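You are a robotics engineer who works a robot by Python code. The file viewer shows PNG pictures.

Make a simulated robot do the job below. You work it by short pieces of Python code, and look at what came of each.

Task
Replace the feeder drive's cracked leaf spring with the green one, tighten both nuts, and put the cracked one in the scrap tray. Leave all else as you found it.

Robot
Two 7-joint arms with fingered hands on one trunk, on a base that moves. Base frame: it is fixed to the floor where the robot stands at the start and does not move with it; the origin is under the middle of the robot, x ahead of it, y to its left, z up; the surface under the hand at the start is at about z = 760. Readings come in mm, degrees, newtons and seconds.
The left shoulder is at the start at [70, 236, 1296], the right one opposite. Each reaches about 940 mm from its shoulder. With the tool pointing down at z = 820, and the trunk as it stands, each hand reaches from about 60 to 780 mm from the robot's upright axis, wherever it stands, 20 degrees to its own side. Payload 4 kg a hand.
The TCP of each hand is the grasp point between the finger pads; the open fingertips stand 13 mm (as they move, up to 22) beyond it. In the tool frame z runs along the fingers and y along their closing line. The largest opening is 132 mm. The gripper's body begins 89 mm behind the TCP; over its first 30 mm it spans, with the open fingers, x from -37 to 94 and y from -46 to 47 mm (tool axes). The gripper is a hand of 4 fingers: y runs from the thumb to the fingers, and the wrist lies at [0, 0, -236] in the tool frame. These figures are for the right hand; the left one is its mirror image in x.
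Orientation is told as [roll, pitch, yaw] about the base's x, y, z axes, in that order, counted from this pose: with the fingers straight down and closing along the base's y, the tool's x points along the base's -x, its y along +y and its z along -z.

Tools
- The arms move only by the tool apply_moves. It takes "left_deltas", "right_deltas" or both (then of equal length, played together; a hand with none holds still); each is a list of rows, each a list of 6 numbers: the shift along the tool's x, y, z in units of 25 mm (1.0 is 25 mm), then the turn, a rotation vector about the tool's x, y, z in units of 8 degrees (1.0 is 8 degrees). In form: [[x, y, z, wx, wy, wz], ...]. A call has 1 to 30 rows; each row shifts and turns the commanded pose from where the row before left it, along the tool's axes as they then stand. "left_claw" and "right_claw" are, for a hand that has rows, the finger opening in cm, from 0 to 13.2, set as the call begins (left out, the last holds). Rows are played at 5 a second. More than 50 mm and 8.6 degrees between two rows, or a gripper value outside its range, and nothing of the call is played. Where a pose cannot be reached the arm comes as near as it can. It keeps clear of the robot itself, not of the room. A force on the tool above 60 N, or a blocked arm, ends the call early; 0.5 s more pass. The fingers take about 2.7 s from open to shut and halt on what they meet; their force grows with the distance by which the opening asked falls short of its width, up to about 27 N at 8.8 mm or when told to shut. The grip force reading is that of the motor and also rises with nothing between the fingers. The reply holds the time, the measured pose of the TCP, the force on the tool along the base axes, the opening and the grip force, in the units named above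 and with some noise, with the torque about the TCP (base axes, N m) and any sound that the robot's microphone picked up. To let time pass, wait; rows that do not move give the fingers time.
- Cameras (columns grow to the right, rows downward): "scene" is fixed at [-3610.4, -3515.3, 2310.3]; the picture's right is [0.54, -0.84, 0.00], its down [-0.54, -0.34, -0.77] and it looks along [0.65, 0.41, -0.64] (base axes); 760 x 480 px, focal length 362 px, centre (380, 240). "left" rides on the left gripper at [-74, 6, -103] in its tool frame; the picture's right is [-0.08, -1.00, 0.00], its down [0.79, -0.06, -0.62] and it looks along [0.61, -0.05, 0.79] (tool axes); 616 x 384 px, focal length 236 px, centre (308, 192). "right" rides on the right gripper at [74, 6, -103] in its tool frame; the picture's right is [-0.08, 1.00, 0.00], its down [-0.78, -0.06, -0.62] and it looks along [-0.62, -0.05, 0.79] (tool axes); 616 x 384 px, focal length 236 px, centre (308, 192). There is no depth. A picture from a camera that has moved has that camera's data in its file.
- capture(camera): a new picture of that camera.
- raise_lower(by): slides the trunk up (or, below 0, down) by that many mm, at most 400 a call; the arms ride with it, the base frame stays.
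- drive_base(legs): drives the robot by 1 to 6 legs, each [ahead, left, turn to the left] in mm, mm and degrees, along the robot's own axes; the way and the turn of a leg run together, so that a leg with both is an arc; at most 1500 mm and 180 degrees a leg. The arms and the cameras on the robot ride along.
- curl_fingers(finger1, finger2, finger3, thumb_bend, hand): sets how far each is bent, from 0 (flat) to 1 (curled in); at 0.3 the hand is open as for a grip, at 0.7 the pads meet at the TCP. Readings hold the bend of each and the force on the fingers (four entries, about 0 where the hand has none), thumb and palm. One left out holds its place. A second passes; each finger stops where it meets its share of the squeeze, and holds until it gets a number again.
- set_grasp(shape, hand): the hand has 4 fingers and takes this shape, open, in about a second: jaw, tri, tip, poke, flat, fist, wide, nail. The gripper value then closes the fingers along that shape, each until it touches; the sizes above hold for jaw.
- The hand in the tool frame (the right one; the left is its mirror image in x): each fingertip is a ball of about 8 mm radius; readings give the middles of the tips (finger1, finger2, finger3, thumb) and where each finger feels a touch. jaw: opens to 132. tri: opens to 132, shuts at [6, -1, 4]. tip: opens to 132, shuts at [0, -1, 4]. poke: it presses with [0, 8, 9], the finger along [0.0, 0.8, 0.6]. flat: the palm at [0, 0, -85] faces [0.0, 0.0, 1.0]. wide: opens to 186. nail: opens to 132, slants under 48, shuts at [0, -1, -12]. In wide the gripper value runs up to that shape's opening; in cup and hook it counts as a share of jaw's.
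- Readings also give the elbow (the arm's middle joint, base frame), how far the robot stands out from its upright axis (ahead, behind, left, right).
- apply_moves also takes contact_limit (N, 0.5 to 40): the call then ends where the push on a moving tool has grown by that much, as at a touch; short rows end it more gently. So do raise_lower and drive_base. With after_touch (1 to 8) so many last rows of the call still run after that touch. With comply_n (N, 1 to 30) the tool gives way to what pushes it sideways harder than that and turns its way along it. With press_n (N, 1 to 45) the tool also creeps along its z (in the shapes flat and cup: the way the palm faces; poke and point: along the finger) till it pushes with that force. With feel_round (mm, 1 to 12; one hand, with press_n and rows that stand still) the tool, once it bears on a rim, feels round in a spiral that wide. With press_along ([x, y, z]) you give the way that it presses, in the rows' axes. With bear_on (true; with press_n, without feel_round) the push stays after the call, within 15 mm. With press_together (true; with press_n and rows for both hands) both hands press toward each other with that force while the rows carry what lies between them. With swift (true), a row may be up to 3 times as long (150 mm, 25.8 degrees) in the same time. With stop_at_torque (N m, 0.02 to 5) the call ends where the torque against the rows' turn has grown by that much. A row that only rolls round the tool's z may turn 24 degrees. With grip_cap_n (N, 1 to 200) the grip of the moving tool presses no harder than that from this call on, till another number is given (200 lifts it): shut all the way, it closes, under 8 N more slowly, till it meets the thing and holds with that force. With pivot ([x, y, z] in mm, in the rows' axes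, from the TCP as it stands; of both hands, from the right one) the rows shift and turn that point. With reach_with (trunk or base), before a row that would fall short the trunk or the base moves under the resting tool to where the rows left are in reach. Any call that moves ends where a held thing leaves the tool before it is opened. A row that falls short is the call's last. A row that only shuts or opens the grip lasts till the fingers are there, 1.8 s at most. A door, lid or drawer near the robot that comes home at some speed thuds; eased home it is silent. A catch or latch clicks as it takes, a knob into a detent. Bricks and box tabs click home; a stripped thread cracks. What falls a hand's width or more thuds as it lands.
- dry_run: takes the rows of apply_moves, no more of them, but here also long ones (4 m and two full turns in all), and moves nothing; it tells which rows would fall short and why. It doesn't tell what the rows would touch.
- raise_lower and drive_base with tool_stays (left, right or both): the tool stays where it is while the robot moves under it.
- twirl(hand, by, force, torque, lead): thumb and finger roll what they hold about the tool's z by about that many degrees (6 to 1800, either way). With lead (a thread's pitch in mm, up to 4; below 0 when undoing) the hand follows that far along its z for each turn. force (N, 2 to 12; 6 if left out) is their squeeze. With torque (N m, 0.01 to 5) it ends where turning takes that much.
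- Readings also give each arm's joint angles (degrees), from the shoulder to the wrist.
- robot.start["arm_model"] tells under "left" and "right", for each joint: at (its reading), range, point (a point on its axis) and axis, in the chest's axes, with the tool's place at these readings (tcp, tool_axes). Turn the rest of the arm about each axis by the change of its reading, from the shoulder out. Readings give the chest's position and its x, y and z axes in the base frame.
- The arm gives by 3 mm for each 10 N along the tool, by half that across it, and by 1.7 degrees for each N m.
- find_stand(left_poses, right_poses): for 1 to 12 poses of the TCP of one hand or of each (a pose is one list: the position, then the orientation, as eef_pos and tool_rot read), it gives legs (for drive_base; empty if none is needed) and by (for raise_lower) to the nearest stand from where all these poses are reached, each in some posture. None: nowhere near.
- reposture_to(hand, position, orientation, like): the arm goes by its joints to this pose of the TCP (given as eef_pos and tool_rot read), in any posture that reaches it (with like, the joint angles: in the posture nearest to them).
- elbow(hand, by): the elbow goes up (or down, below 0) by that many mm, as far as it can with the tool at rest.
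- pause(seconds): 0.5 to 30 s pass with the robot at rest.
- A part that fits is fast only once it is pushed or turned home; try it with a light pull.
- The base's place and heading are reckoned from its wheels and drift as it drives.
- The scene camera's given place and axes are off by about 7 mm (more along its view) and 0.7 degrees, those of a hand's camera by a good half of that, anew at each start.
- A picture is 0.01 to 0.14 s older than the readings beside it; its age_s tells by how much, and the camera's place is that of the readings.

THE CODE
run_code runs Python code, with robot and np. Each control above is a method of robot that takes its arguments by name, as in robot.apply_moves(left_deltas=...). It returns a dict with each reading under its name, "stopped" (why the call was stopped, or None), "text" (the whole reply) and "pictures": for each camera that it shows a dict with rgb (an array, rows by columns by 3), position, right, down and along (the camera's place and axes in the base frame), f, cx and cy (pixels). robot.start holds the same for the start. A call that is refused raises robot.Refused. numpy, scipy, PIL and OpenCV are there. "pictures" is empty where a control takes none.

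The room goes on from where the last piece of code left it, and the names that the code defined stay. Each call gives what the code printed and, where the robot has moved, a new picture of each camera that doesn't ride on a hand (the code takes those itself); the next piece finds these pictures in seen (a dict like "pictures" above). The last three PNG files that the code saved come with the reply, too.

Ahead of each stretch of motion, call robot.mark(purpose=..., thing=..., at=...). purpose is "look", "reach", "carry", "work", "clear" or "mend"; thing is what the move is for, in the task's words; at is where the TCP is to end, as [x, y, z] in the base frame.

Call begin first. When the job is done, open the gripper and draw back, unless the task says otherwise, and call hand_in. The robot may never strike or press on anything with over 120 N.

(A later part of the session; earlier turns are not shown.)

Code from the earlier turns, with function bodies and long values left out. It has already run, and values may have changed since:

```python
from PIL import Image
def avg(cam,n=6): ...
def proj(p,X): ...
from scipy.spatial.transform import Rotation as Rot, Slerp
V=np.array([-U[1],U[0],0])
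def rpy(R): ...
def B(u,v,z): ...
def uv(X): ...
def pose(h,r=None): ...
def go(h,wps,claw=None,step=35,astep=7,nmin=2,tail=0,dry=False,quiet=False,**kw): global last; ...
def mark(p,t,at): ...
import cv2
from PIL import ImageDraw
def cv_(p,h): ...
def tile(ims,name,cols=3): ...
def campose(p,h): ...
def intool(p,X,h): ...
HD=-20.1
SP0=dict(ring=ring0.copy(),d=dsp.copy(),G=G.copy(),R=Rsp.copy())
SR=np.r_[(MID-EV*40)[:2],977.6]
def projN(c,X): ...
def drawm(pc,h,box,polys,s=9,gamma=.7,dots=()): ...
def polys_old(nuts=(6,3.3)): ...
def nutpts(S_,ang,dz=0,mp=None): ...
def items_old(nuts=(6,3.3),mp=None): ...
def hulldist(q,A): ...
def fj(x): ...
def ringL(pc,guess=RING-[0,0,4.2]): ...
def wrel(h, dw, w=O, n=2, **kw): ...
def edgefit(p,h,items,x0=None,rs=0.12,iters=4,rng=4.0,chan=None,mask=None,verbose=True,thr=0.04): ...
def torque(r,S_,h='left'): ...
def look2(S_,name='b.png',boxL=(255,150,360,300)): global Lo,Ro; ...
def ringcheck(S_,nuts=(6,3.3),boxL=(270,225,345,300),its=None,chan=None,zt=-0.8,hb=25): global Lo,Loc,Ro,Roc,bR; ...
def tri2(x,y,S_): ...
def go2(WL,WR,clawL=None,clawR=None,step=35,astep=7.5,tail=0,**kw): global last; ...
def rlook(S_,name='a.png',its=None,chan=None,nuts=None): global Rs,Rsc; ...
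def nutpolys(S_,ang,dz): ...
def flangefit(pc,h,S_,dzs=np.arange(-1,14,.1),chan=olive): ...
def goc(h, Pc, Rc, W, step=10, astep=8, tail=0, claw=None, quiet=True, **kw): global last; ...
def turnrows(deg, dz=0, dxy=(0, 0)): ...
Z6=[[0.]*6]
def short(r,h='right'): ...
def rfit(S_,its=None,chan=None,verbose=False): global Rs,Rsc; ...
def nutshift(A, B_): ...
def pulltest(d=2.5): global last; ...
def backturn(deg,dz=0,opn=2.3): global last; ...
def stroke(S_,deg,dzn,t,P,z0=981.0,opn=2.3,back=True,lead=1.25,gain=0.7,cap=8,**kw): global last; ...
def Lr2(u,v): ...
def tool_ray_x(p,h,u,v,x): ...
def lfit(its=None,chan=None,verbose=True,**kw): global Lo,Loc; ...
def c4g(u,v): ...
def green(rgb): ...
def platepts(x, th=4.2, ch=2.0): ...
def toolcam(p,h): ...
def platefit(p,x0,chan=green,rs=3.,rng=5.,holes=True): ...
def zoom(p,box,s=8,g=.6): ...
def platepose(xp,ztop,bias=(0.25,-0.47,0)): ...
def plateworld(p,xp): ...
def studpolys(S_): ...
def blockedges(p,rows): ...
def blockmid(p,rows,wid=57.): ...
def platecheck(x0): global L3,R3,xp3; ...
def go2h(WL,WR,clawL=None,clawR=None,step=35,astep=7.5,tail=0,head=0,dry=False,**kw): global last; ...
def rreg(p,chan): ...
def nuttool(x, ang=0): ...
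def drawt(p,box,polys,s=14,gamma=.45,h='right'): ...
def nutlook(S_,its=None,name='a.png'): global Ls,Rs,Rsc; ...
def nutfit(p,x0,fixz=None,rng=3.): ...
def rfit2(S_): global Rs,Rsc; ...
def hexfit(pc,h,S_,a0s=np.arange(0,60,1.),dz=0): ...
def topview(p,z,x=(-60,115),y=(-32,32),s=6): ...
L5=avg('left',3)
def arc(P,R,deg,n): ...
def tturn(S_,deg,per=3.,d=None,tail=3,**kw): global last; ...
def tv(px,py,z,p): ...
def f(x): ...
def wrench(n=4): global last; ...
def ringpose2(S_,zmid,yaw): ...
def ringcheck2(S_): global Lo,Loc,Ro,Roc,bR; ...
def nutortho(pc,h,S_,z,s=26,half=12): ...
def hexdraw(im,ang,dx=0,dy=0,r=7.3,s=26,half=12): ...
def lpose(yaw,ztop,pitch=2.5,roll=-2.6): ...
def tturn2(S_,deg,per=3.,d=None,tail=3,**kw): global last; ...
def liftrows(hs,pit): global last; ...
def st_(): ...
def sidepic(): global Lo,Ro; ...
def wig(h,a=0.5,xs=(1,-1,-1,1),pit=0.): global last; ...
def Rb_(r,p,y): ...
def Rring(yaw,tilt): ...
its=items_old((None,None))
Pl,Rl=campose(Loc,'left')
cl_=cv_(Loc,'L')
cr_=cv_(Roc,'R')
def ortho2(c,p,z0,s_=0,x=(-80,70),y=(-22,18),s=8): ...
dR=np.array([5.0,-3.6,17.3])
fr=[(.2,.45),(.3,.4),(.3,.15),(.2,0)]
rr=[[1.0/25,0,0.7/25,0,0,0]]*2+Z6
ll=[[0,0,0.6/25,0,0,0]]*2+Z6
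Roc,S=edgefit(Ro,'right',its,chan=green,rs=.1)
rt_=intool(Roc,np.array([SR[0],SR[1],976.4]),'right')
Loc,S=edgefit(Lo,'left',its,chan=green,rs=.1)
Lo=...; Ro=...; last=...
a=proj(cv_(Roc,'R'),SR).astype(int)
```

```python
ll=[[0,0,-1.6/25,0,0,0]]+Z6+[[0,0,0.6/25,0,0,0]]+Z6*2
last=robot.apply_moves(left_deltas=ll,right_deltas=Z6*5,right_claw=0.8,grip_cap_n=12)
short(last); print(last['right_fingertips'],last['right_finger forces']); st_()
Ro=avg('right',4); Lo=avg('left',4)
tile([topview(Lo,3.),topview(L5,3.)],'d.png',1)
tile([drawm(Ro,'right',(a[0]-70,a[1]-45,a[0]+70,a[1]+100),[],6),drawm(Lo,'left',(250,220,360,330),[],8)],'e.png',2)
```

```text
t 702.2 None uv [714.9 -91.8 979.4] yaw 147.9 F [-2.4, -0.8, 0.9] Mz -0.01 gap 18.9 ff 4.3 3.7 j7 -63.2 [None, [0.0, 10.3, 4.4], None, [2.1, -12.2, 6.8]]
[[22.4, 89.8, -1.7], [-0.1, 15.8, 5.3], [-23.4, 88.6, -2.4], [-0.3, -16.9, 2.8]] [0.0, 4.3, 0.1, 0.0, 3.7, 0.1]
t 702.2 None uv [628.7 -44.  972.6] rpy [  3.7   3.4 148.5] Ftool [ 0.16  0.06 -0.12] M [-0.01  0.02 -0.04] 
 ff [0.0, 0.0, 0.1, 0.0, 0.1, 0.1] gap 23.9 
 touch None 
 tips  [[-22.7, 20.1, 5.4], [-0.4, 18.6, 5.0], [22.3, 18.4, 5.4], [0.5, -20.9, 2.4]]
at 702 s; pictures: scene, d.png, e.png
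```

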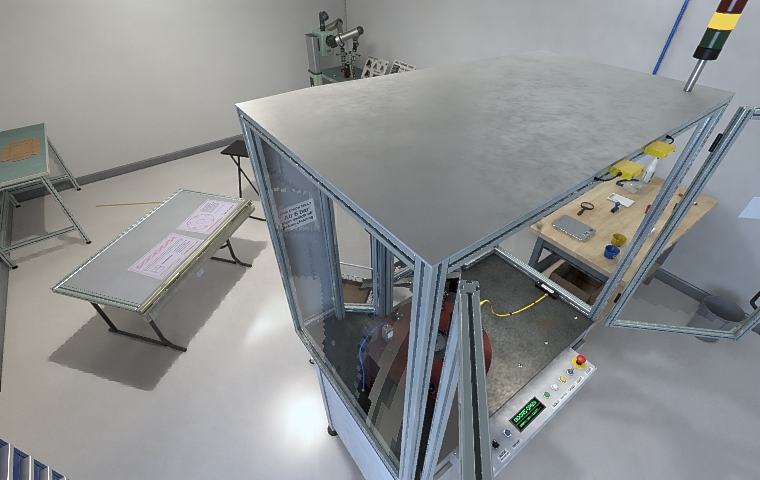

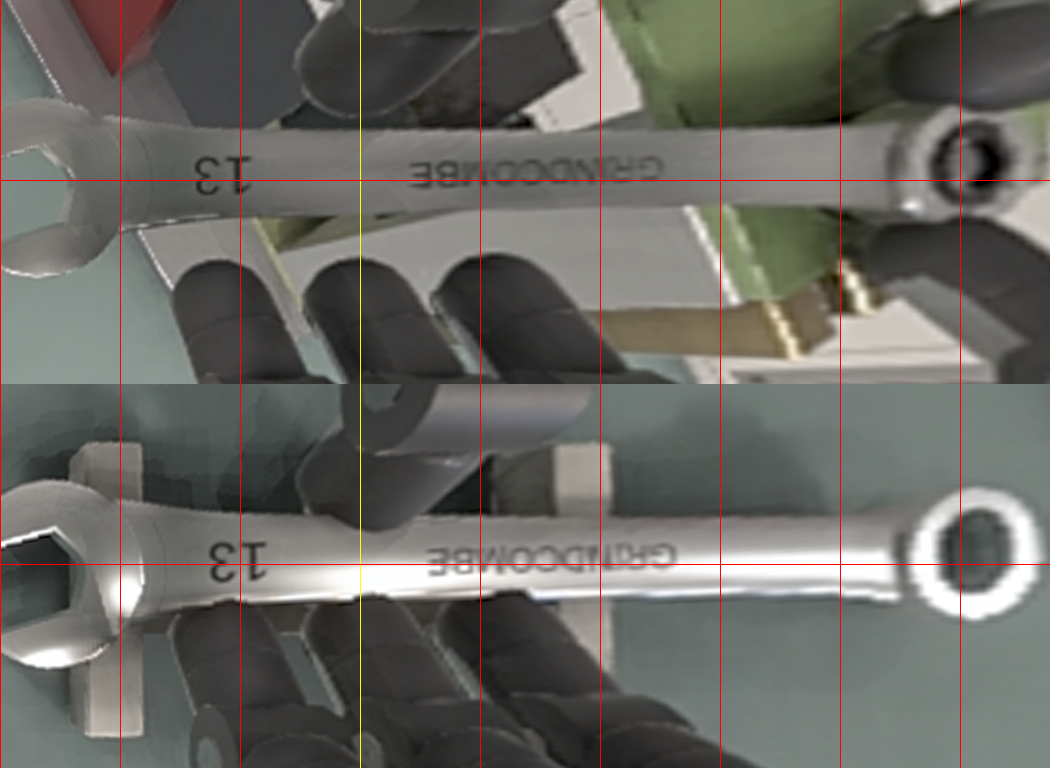

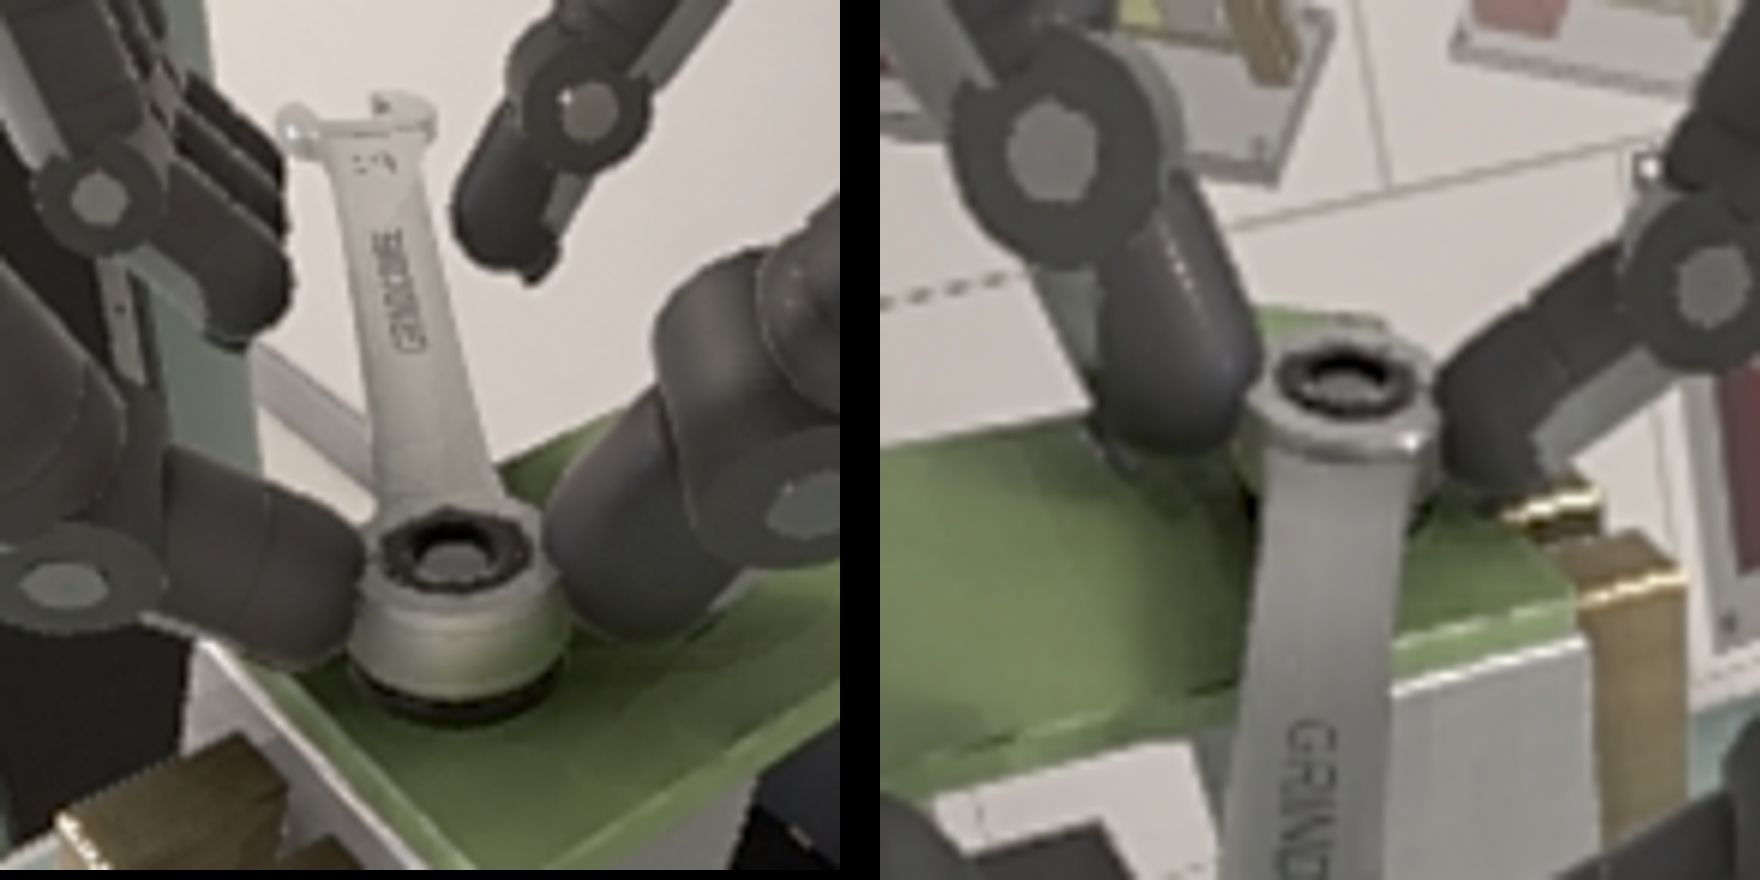

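```python
last=robot.apply_moves(left_deltas=Z6*6,left_claw=0,grip_cap_n=6); st_(); short(last); print(last['right_fingertips'])
Ro=avg('right',4); Lo=avg('left',4)
tile([topview(Lo,3.),topview(L5,3.)],'d.png',1)
tile([drawm(Ro,'right',(a[0]-70,a[1]-45,a[0]+70,a[1]+100),[],6),drawm(Lo,'left',(250,220,360,330),[],8)],'e.png',2)
```

```text
t 704.1 None uv [628.6 -44.  972.5] rpy [  3.7   3.4 148.2] Ftool [ 0.04  0.15 -0.03] M [-0.02 -0.    0.05] 
 ff [1.2, 2.1, 2.0, 0.0, 4.7, 0.0] gap 12.1 
 touch [[-22.7, 5.2, 5.0], [0.4, 3.7, 5.2], [22.6, 3.4, 4.6], [-0.2, -9.8, 4.1]] 
 tips  [[-22.7, 12.1, 5.3], [-0.3, 9.5, 4.2], [22.7, 11.5, 4.6], [-0.4, -18.4, 2.1]]
t 704.1 None uv [714.9 -91.8 979.1] yaw 147.9 F [-1.6, -1.0, -0.6] Mz -0.01 gap 18.1 ff 10.3 8.7 j7 -63.2 [None, [-0.8, 9.7, 3.9], None, [0.5, -8.8, 2.9]]
[[23.3, 77.6, 3.4], [0.2, 15.3, 4.1], [-23.0, 85.3, 0.2], [0.2, -16.2, 2.2]]
at 704 s; pictures: scene, d.png, e.png
```

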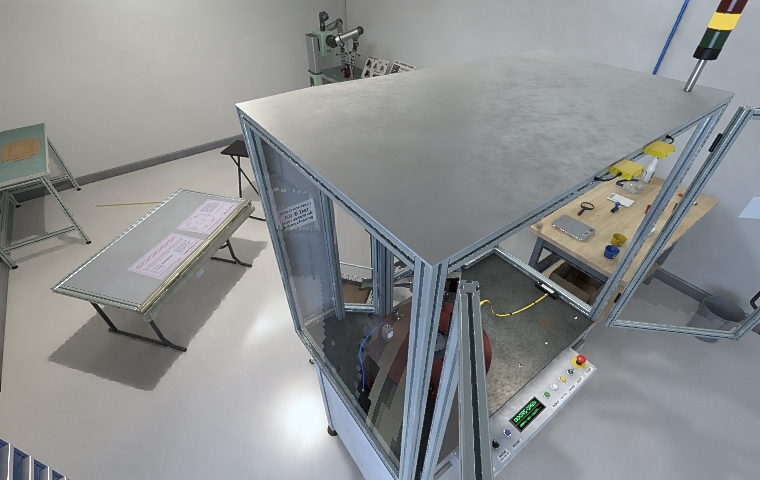

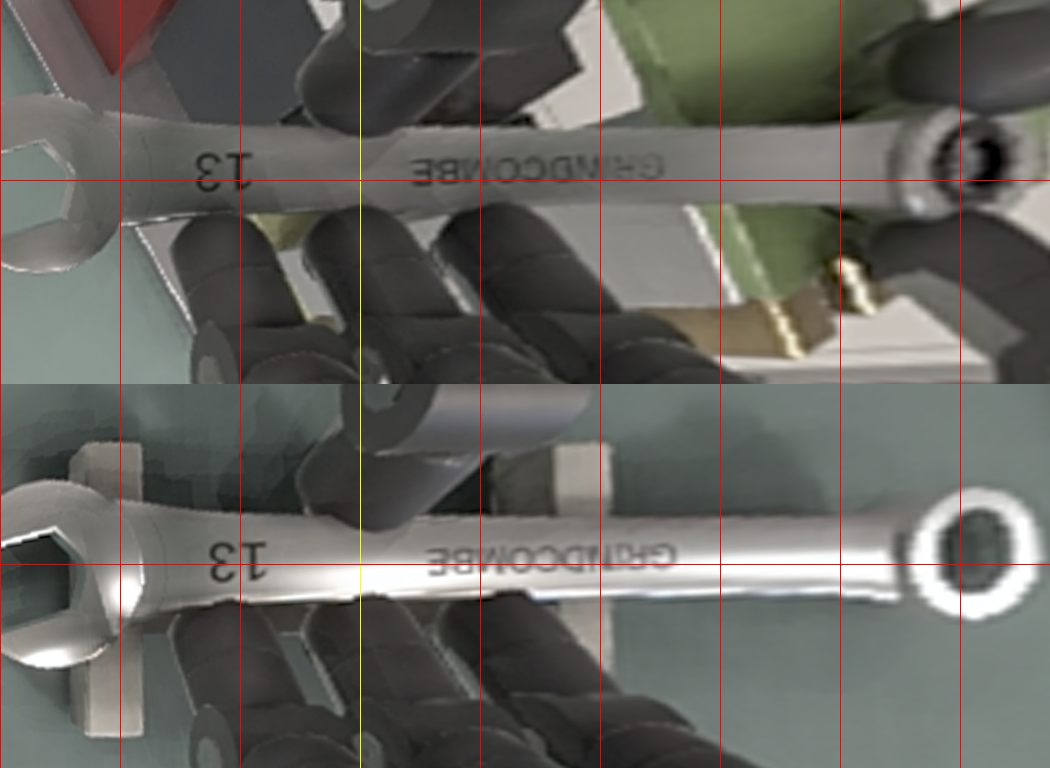

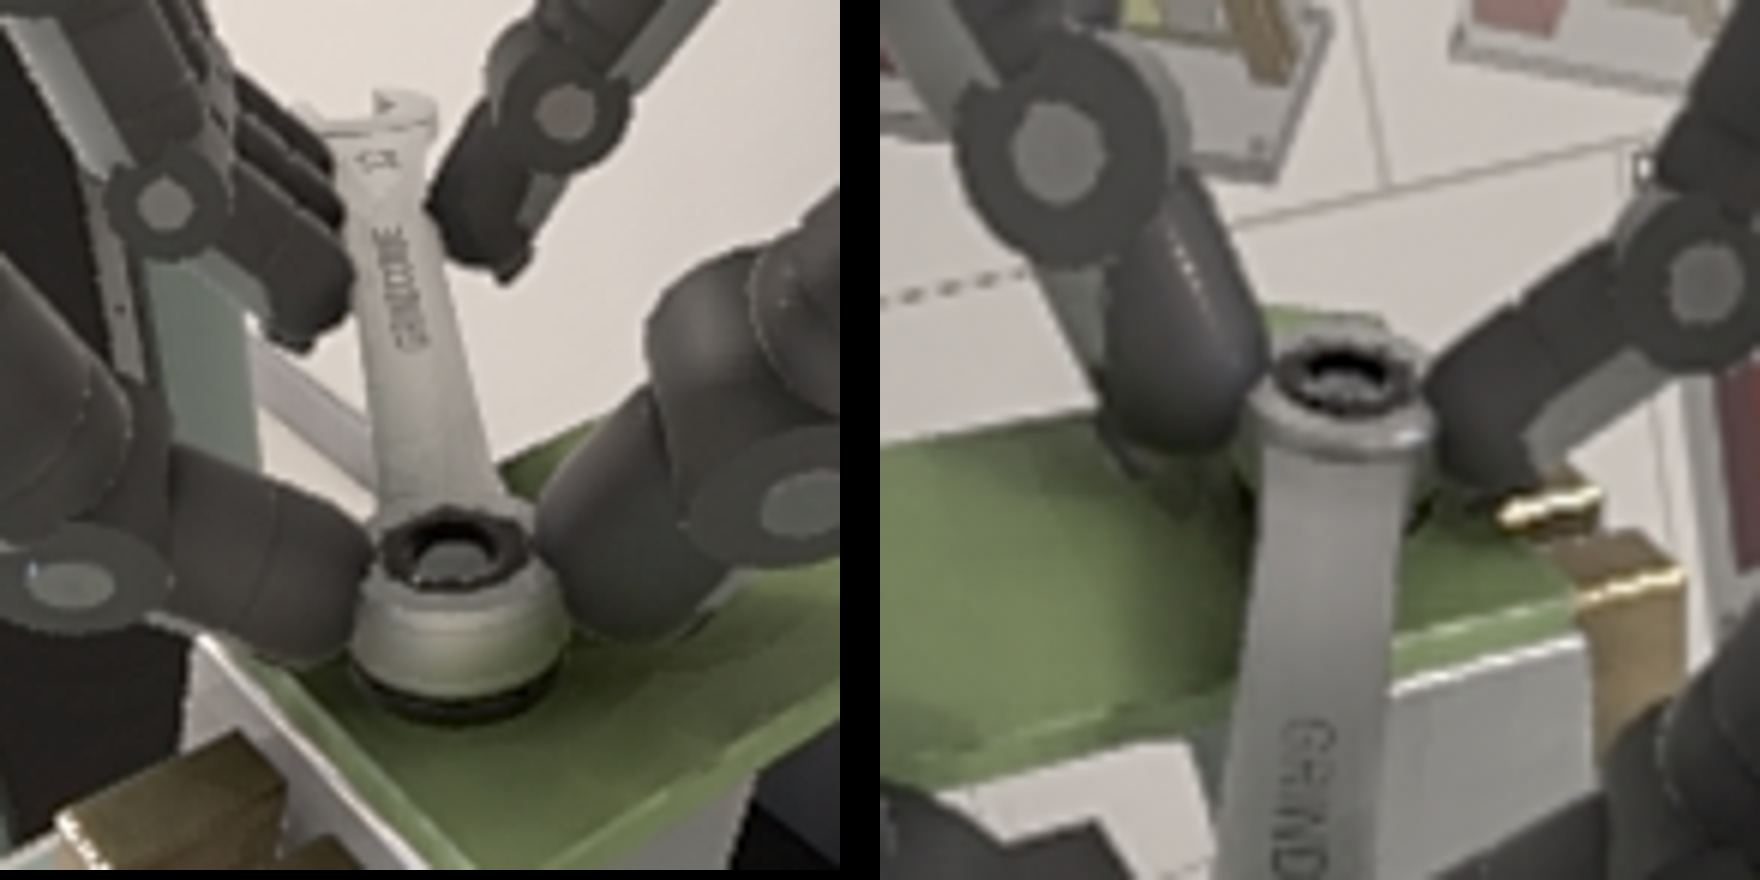

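```python
last=robot.apply_moves(left_deltas=Z6+[[0,0,0.8/25,0,0,0]]+Z6*2,left_claw=0,grip_cap_n=1.5); st_()
Lo=avg('left',4); t1=topview(Lo,3.)
last=robot.apply_moves(left_deltas=Z6*3,left_claw=0,grip_cap_n=12); st_(); short(last)
Lo=avg('left',4)
tile([t1,topview(Lo,3.),topview(L5,3.)],'d.png',1)
```

```text
t 705.1 None uv [628.7 -44.5 972.2] rpy [  3.7   3.4 148.5] Ftool [-0.2   0.91 -0.16] M [ 0.01 -0.02 -0.  ] 
 ff [0.7, 0.9, 1.0, 0.0, 2.1, 0.0] gap 10.4 
 touch [[-23.4, 4.6, 4.4], [-0.4, 4.0, 5.0], [23.3, 2.7, 4.7], [-0.6, -9.7, 3.7]] 
 tips  [[-22.7, 12.1, 5.3], [0.1, 9.9, 5.5], [22.7, 11.5, 4.6], [0.0, -17.7, 4.8]]
t 705.9 None uv [628.9 -44.5 971.6] rpy [  3.7   3.4 148.5] Ftool [-0.22 -0.23 -0.44] M [0.01 0.01 0.02] 
 ff [3.3, 3.7, 3.8, 0.0, 10.5, 0.0] gap 11.3 
 touch [[-22.8, 6.0, 4.6], [0.2, 3.9, 4.7], [22.9, 3.7, 4.5], [-0.5, -9.9, 3.8]] 
 tips  [[-22.6, 11.2, 4.1], [0.5, 10.1, 5.2], [22.7, 11.5, 4.6], [0.0, -16.4, 3.5]]
t 705.9 None uv [714.9 -91.7 979.2] yaw 147.9 F [-3.2, -0.5, 0.5] Mz 0.01 gap 18.0 ff 10.4 8.5 j7 -63.2 [None, [-0.7, 9.7, 3.6], None, [0.6, -8.9, 3.0]]
at 706 s; pictures: scene, d.png
```

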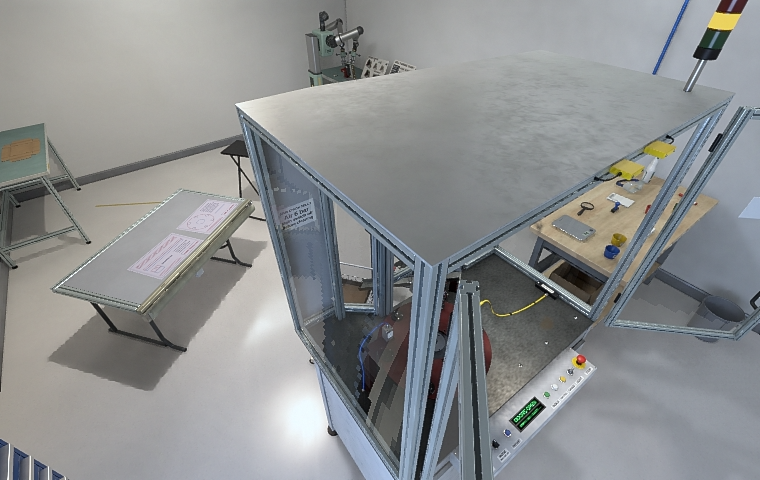

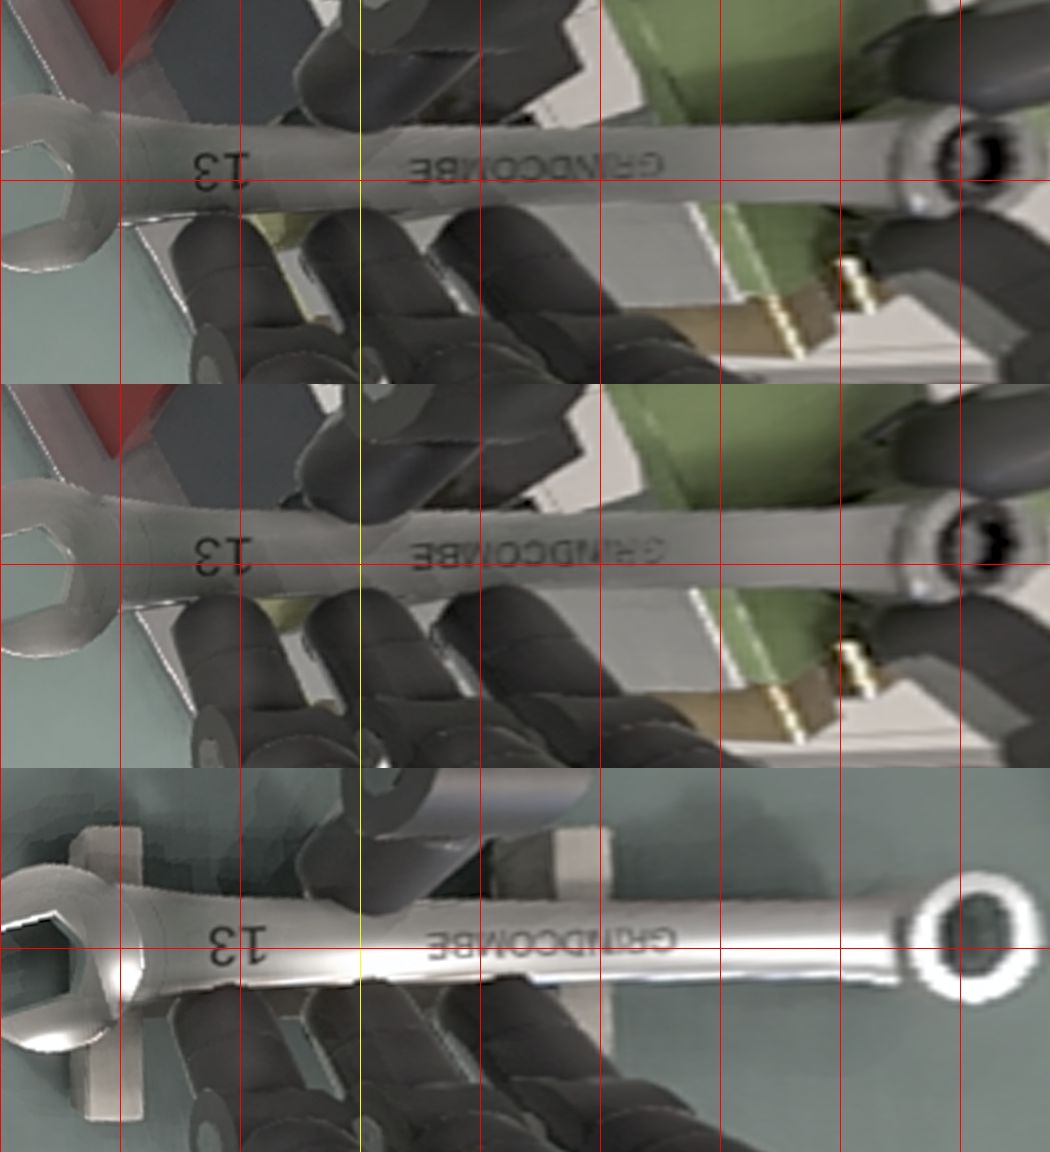

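```python
last=robot.apply_moves(left_deltas=Z6*2,left_claw=0,grip_cap_n=200); st_()
def rows_from(P,R,poses):
    rows=[]
    for Pn,Rn in poses:
        rows.append([float(v) for v in np.r_[R.T@(Pn-P)/25,np.degrees(Rot.from_matrix(R.T@Rn).as_rotvec())/8]]); P,R=Pn,Rn
    return rows
P,R=pose('left'); PRr,RRr=pose('right'); pv=np.array([96.5,-3,2.]); C=P+R@pv
mark('clear','spanner off the right nut',P+[0,0,22])
def lp(ang,h):
    Rn=R@Rot.from_rotvec([0,np.radians(-ang),0]).as_matrix(); return C-Rn@pv+[0,0,h],Rn
sched=[(1.1,-.4,0),(2.2,-.8,0),(3.0,-.5,0.6),(3.2,.7,1.8),(3.2,1.9,3.0),(3.2,3.0,4.2)]
ll=rows_from(P,R,[lp(a_,h) for a_,h,_ in sched])+Z6*2
rr=rows_from(PRr,RRr,[(PRr+[0,0,h]+RRr[:,1]*0.4*min(1,h),RRr) for _,_,h in sched])+Z6*2
last=robot.apply_moves(left_deltas=ll,right_deltas=rr); st_(); short(last); print(last['right_fingertips'],last.get('right_mean force'))
def both():
    global Lo,Ro
    Ro=avg('right',4); Lo=avg('left',4)
    topview(Lo,3.).save('d.png')
    tile([drawm(Ro,'right',(a[0]-70,a[1]-55,a[0]+70,a[1]+90),[],6),drawm(Lo,'left',(250,220,360,330),[],8)],'e.png',2)
both()
```

```text
t 706.6 None uv [628.9 -44.6 971.7] rpy [  3.7   3.4 148.5] Ftool [-0.08  0.33  0.16] M [-0.02 -0.01  0.02] 
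 ff [8.1, 8.9, 8.5, 0.0, 25.6, 0.0] gap 10.2 
 touch [[-23.0, 4.4, 5.2], [-0.2, 4.1, 5.6], [22.5, 3.5, 4.6], [0.4, -10.3, 2.7]] 
 tips  [[-22.6, 11.2, 4.1], [0.5, 10.1, 5.2], [23.6, 8.6, 4.7], [0.0, -16.1, 3.4]]
t 708.3 None uv [629.3 -42.8 976.7] rpy [  3.5   0.5 147.9] Ftool [1.07 0.09 0.51] M [ 0.    0.02 -0.04] 
 ff [8.4, 8.8, 8.4, 0.0, 25.7, 0.1] gap 10.0 
 touch [[-23.3, 5.6, 4.2], [0.2, 3.4, 4.9], [22.7, 3.6, 5.4], [-0.1, -10.0, 3.5]] 
 tips  [[-22.6, 11.2, 4.1], [0.5, 10.1, 5.2], [23.6, 8.6, 4.7], [0.0, -16.1, 3.4]]
t 708.3 None uv [714.2 -92.9 983.9] yaw 147.9 F [-2.9, -0.8, -0.9] Mz 0.03 gap 17.7 ff 10.7 7.7 j7 -63.1 [None, [0.5, 10.4, 4.0], None, [0.1, -9.2, 1.7]]
[[23.3, 77.6, 3.4], [0.2, 15.3, 4.1], [-23.1, 87.3, 0.4], [0.2, -16.2, 2.2]] [-3.55, -1.45, -1.43]
at 708 s; pictures: scene, d.png, e.png
```

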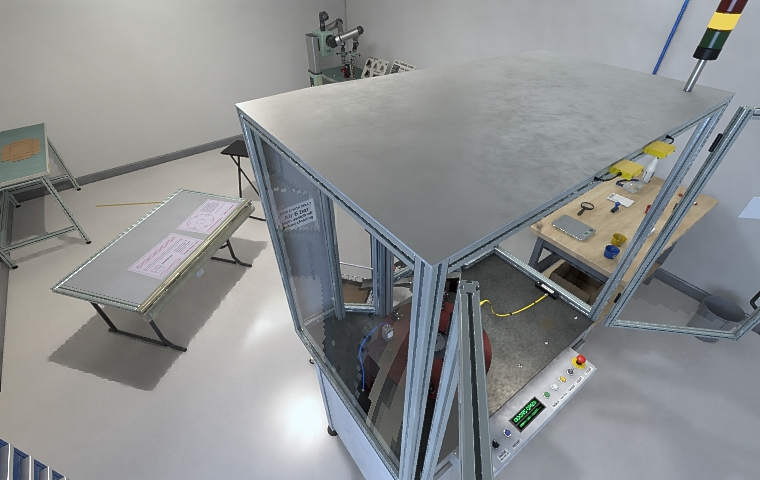

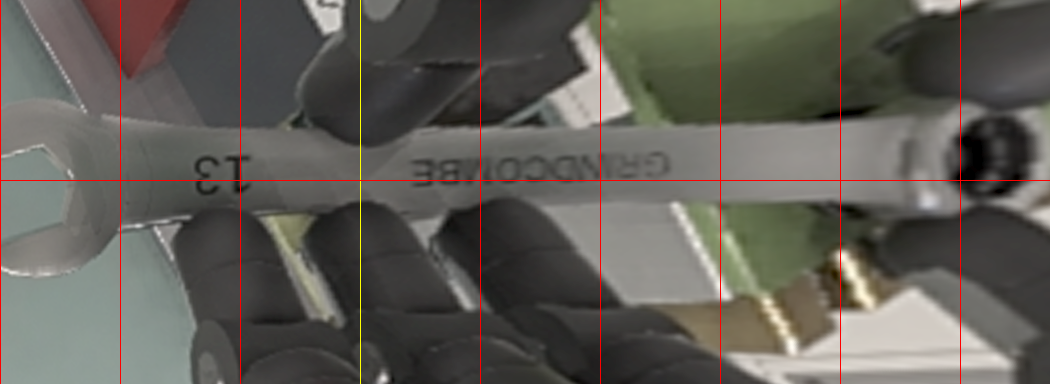

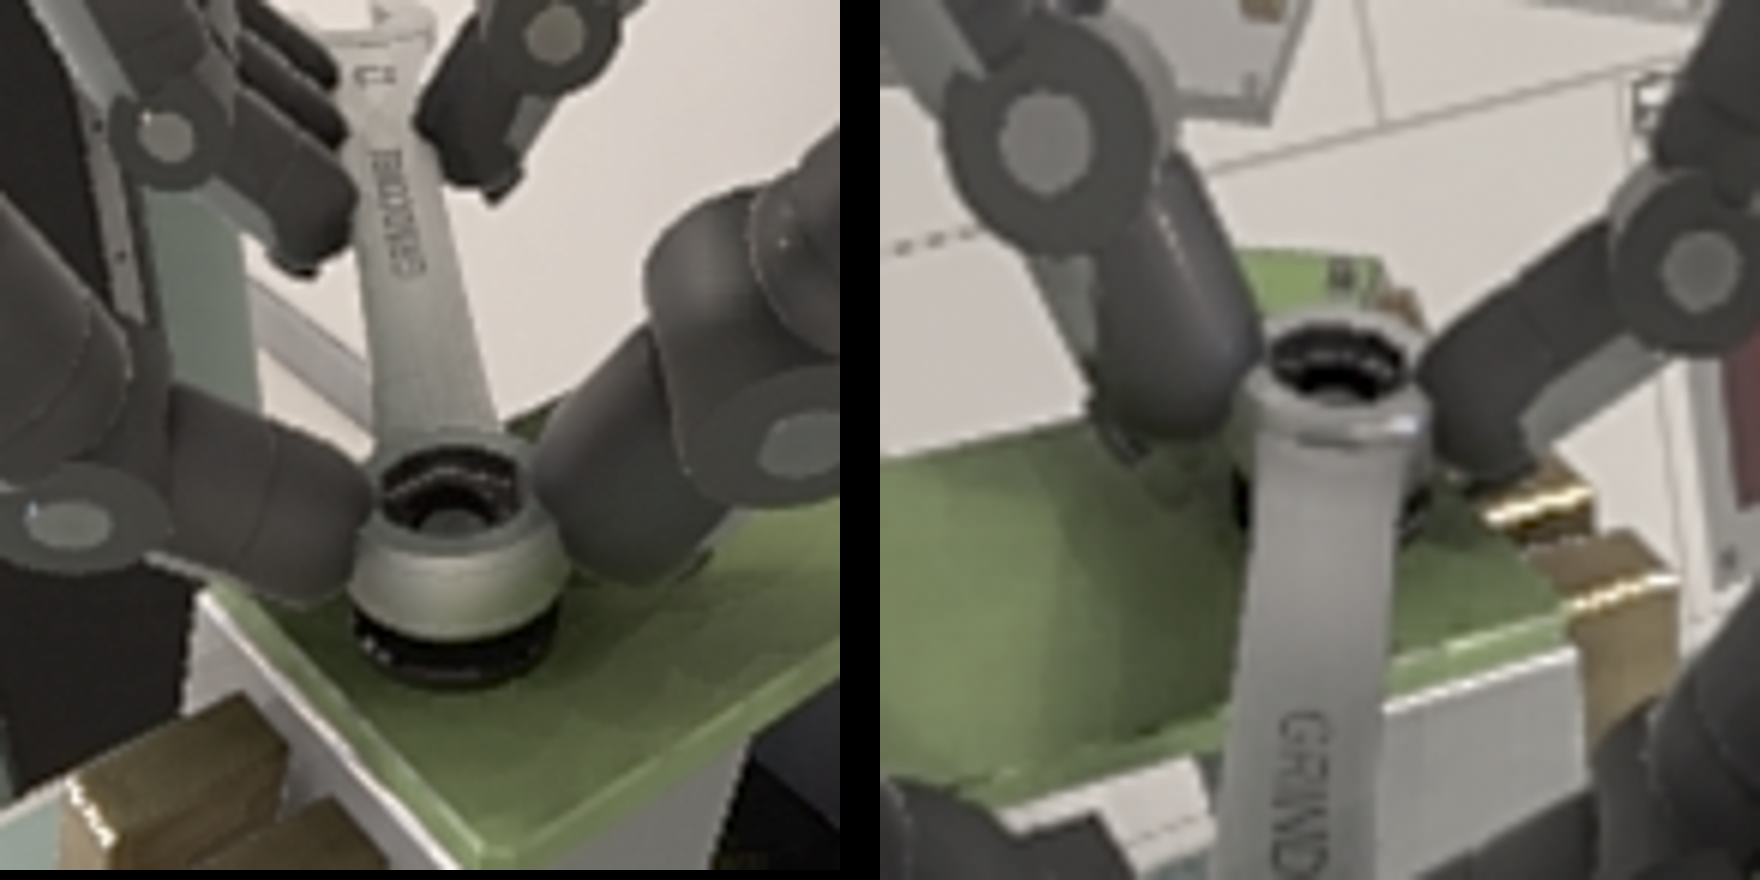

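```python
P,R=pose('left'); PRr,RRr=pose('right')
hs=[1.2,2.6,4.0,5.5,7.0]
ll=rows_from(P,R,[(P+[0,0,h],R) for h in hs])+Z6*2
rr=rows_from(PRr,RRr,[(PRr+[0,0,h]+RRr[:,1]*0.5,RRr) for h in hs])+Z6*2
last=robot.apply_moves(left_deltas=ll,right_deltas=rr,contact_limit=6); st_(); short(last); print(last['right_fingertips'],last.get('right_mean force'))
both()
```

```text
t 710.0 None uv [631.8 -44.1 987. ] rpy [  3.5   0.5 147.9] Ftool [-0.88 -0.14  0.77] M [-0.04  0.01 -0.06] 
 ff [8.6, 8.8, 8.3, 0.0, 26.0, 0.0] gap 10.3 
 touch [[-22.4, 4.8, 4.7], [0.1, 3.7, 4.6], [23.1, 3.3, 5.4], [0.1, -9.6, 3.0]] 
 tips  [[-23.1, 10.9, 5.0], [0.5, 10.1, 5.2], [23.6, 8.6, 4.7], [0.0, -16.1, 3.4]]
t 710.0 None uv [713.8 -92.8 990.7] yaw 147.9 F [0.5, -1.6, -0.3] Mz -0.01 gap 17.7 ff 3.8 3.4 j7 -63.0 [None, [0.3, 8.8, 3.9], None, [-0.1, -10.1, 2.8]]
[[23.3, 77.8, 2.8], [0.2, 15.3, 4.1], [-23.1, 87.3, 0.4], [0.2, -18.1, 3.0]] [0.35, -0.78, 0.28]
at 710 s; pictures: scene, d.png, e.png
```

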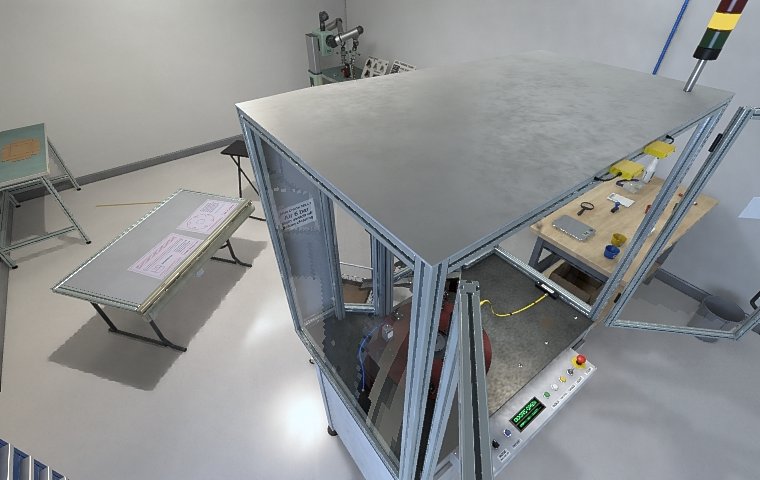

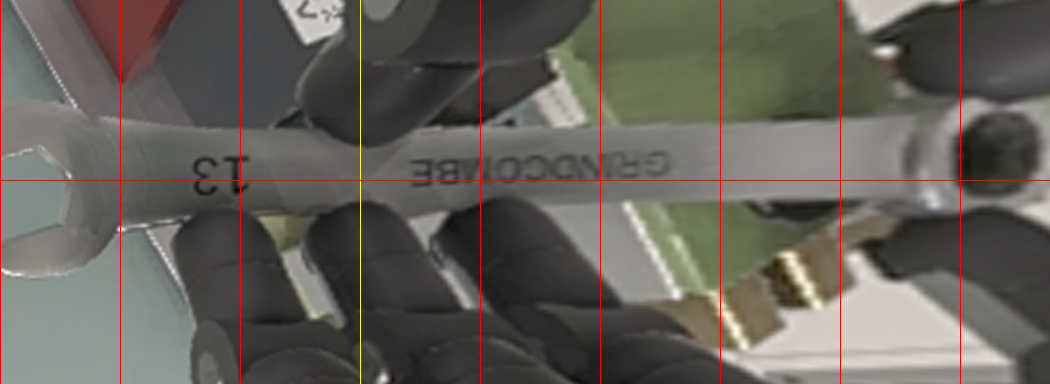

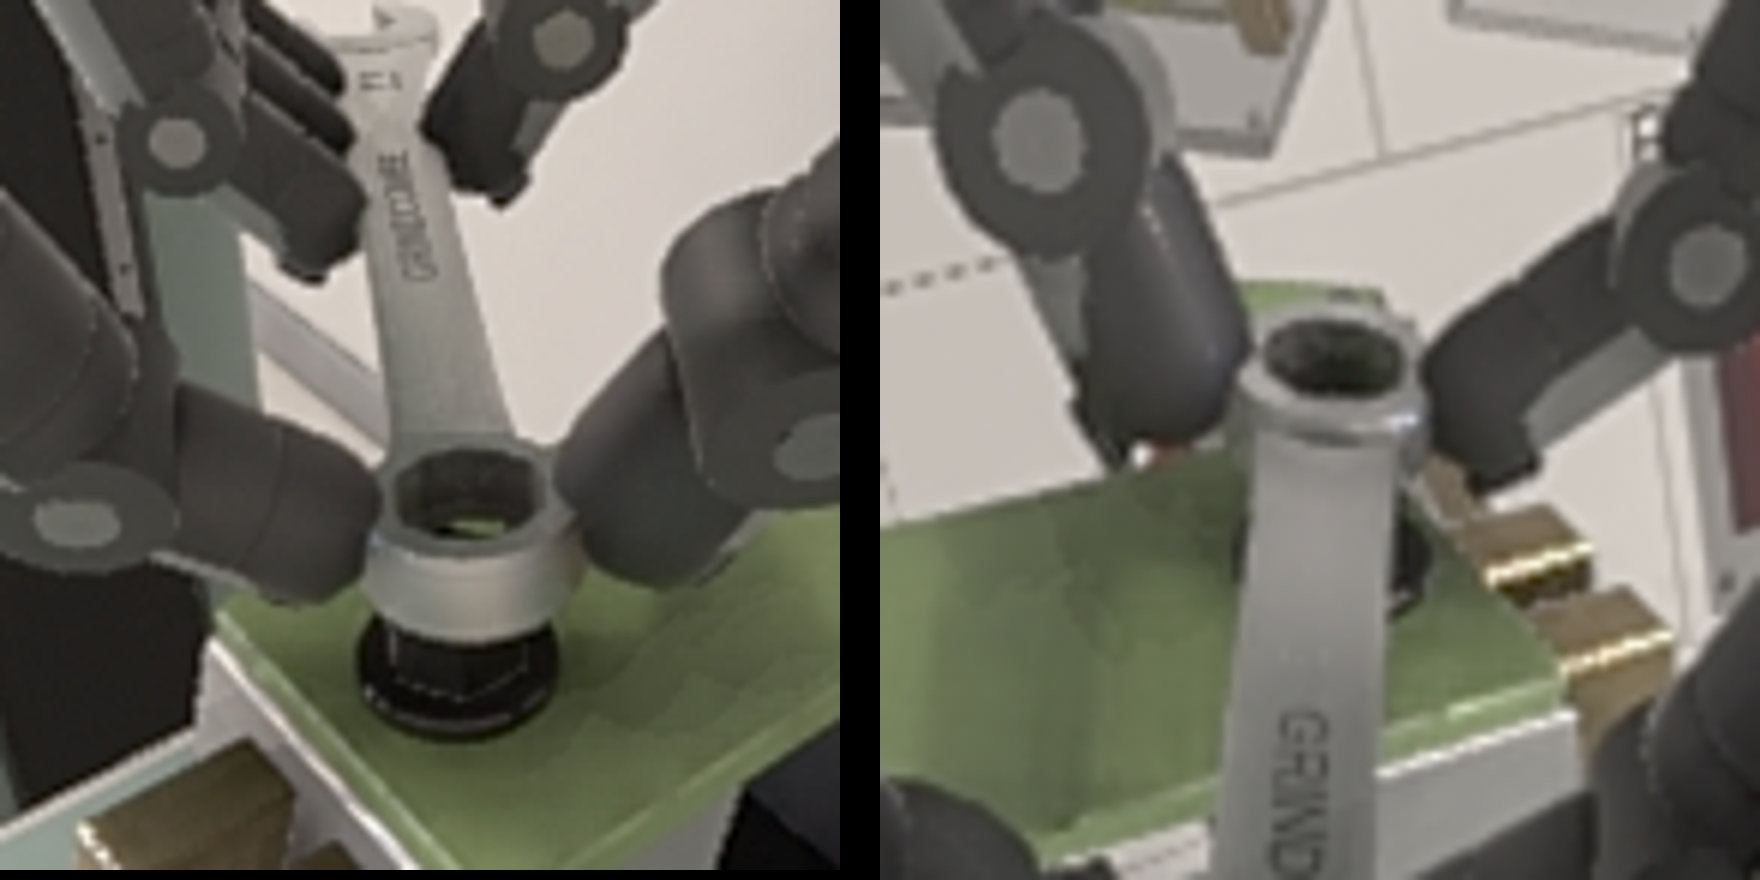

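```python
PRr,RRr=pose('right')
mark('clear','spanner ring (right hand lets go)',PRr+[0,0,22]-8*V)
rr=Z6*3+rows_from(PRr,RRr,[(PRr+[0,0,h]-V*s_,RRr) for h,s_ in ((3,0),(9,0),(16,2),(22,8))])
last=robot.apply_moves(right_deltas=rr,right_claw=4.2,grip_cap_n=200); st_(); short(last)
both()
# plan the carry
ringH=SP0['ring']; print(uv(ringH))
RPL=Rb_(1.5,-0.5,166.6+0.0)
tv_=np.array([96.5,-4.5,0]); 
# shank direction in the tool from the top view: ring at (96.5,-4.5), tail at (-50,-0.8)
dirT=np.array([146.5,-3.7,0]); dirT/=np.linalg.norm(dirT)
dw=RPL@dirT; ang=np.degrees(np.arctan2(SP0['d'][1],SP0['d'][0])-np.arctan2(dw[1],dw[0])); print('yaw corr',ang)
RPL=Rb_(1.5,-0.5,166.6+ang)
PPL=ringH-RPL@tv_; PPL[2]=776.5; print(uv(PPL),rpy(RPL)-[0,0,HD])
P,R=pose('left')
WL=[(P+[0,0,18],R),(B(676,20,1010),Rb_(3,0,152)),(B(760,180,995),Rb_(2,0,157)),(B(915,375,895),Rb_(1.5,-.5,163)),(PPL+[0,0,30],RPL)]
go('left',WL,step=28,dry=True)
go('left',WL+[(PPL,RPL)],step=45,dry=True)
```

```text
t 713.1 None uv [632.  -44.3 986.9] rpy [  3.5   0.4 147.8] Ftool [-0.61  0.27  0.41] M [-0.03 -0.03 -0.  ] 
 ff [8.0, 8.8, 8.8, 0.0, 25.6, 0.0] gap 10.3 
 touch [[-23.0, 5.0, 5.0], [0.1, 4.4, 4.8], [23.3, 4.6, 4.9], [-0.5, -10.7, 3.4]] 
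 tips  [[-23.1, 10.9, 5.0], [0.5, 10.1, 5.2], [23.6, 8.6, 4.7], [0.0, -16.1, 3.4]]
t 713.1 None uv [ 714.2  -99.4 1013.7] yaw 147.9 F [0.7, 0.0, 0.1] Mz -0.02 gap 41.8 ff 0.0 0.0 j7 -63.3 None
[1068.6   407.78  766.  ]
yaw corr -1.4132516142469638
[974.16 428.1  776.5 ] [  1.5   -0.5  165.19]
30 every row is in reach
left fingertips at the last pose, as now bent (base frame): [[1034.0, 73.0, 801.0], [1053.0, 61.0, 801.0], [1073.0, 48.0, 801.0], [1068.0, 82.0, 802.0]]
20 every row is in reach
left fingertips at the last pose, as now bent (base frame): [[1033.0, 73.0, 772.0], [1053.0, 61.0, 772.0], [1072.0, 48.0, 771.0], [1068.0, 82.0, 773.0]]
at 713 s; pictures: scene, d.png, e.png
```

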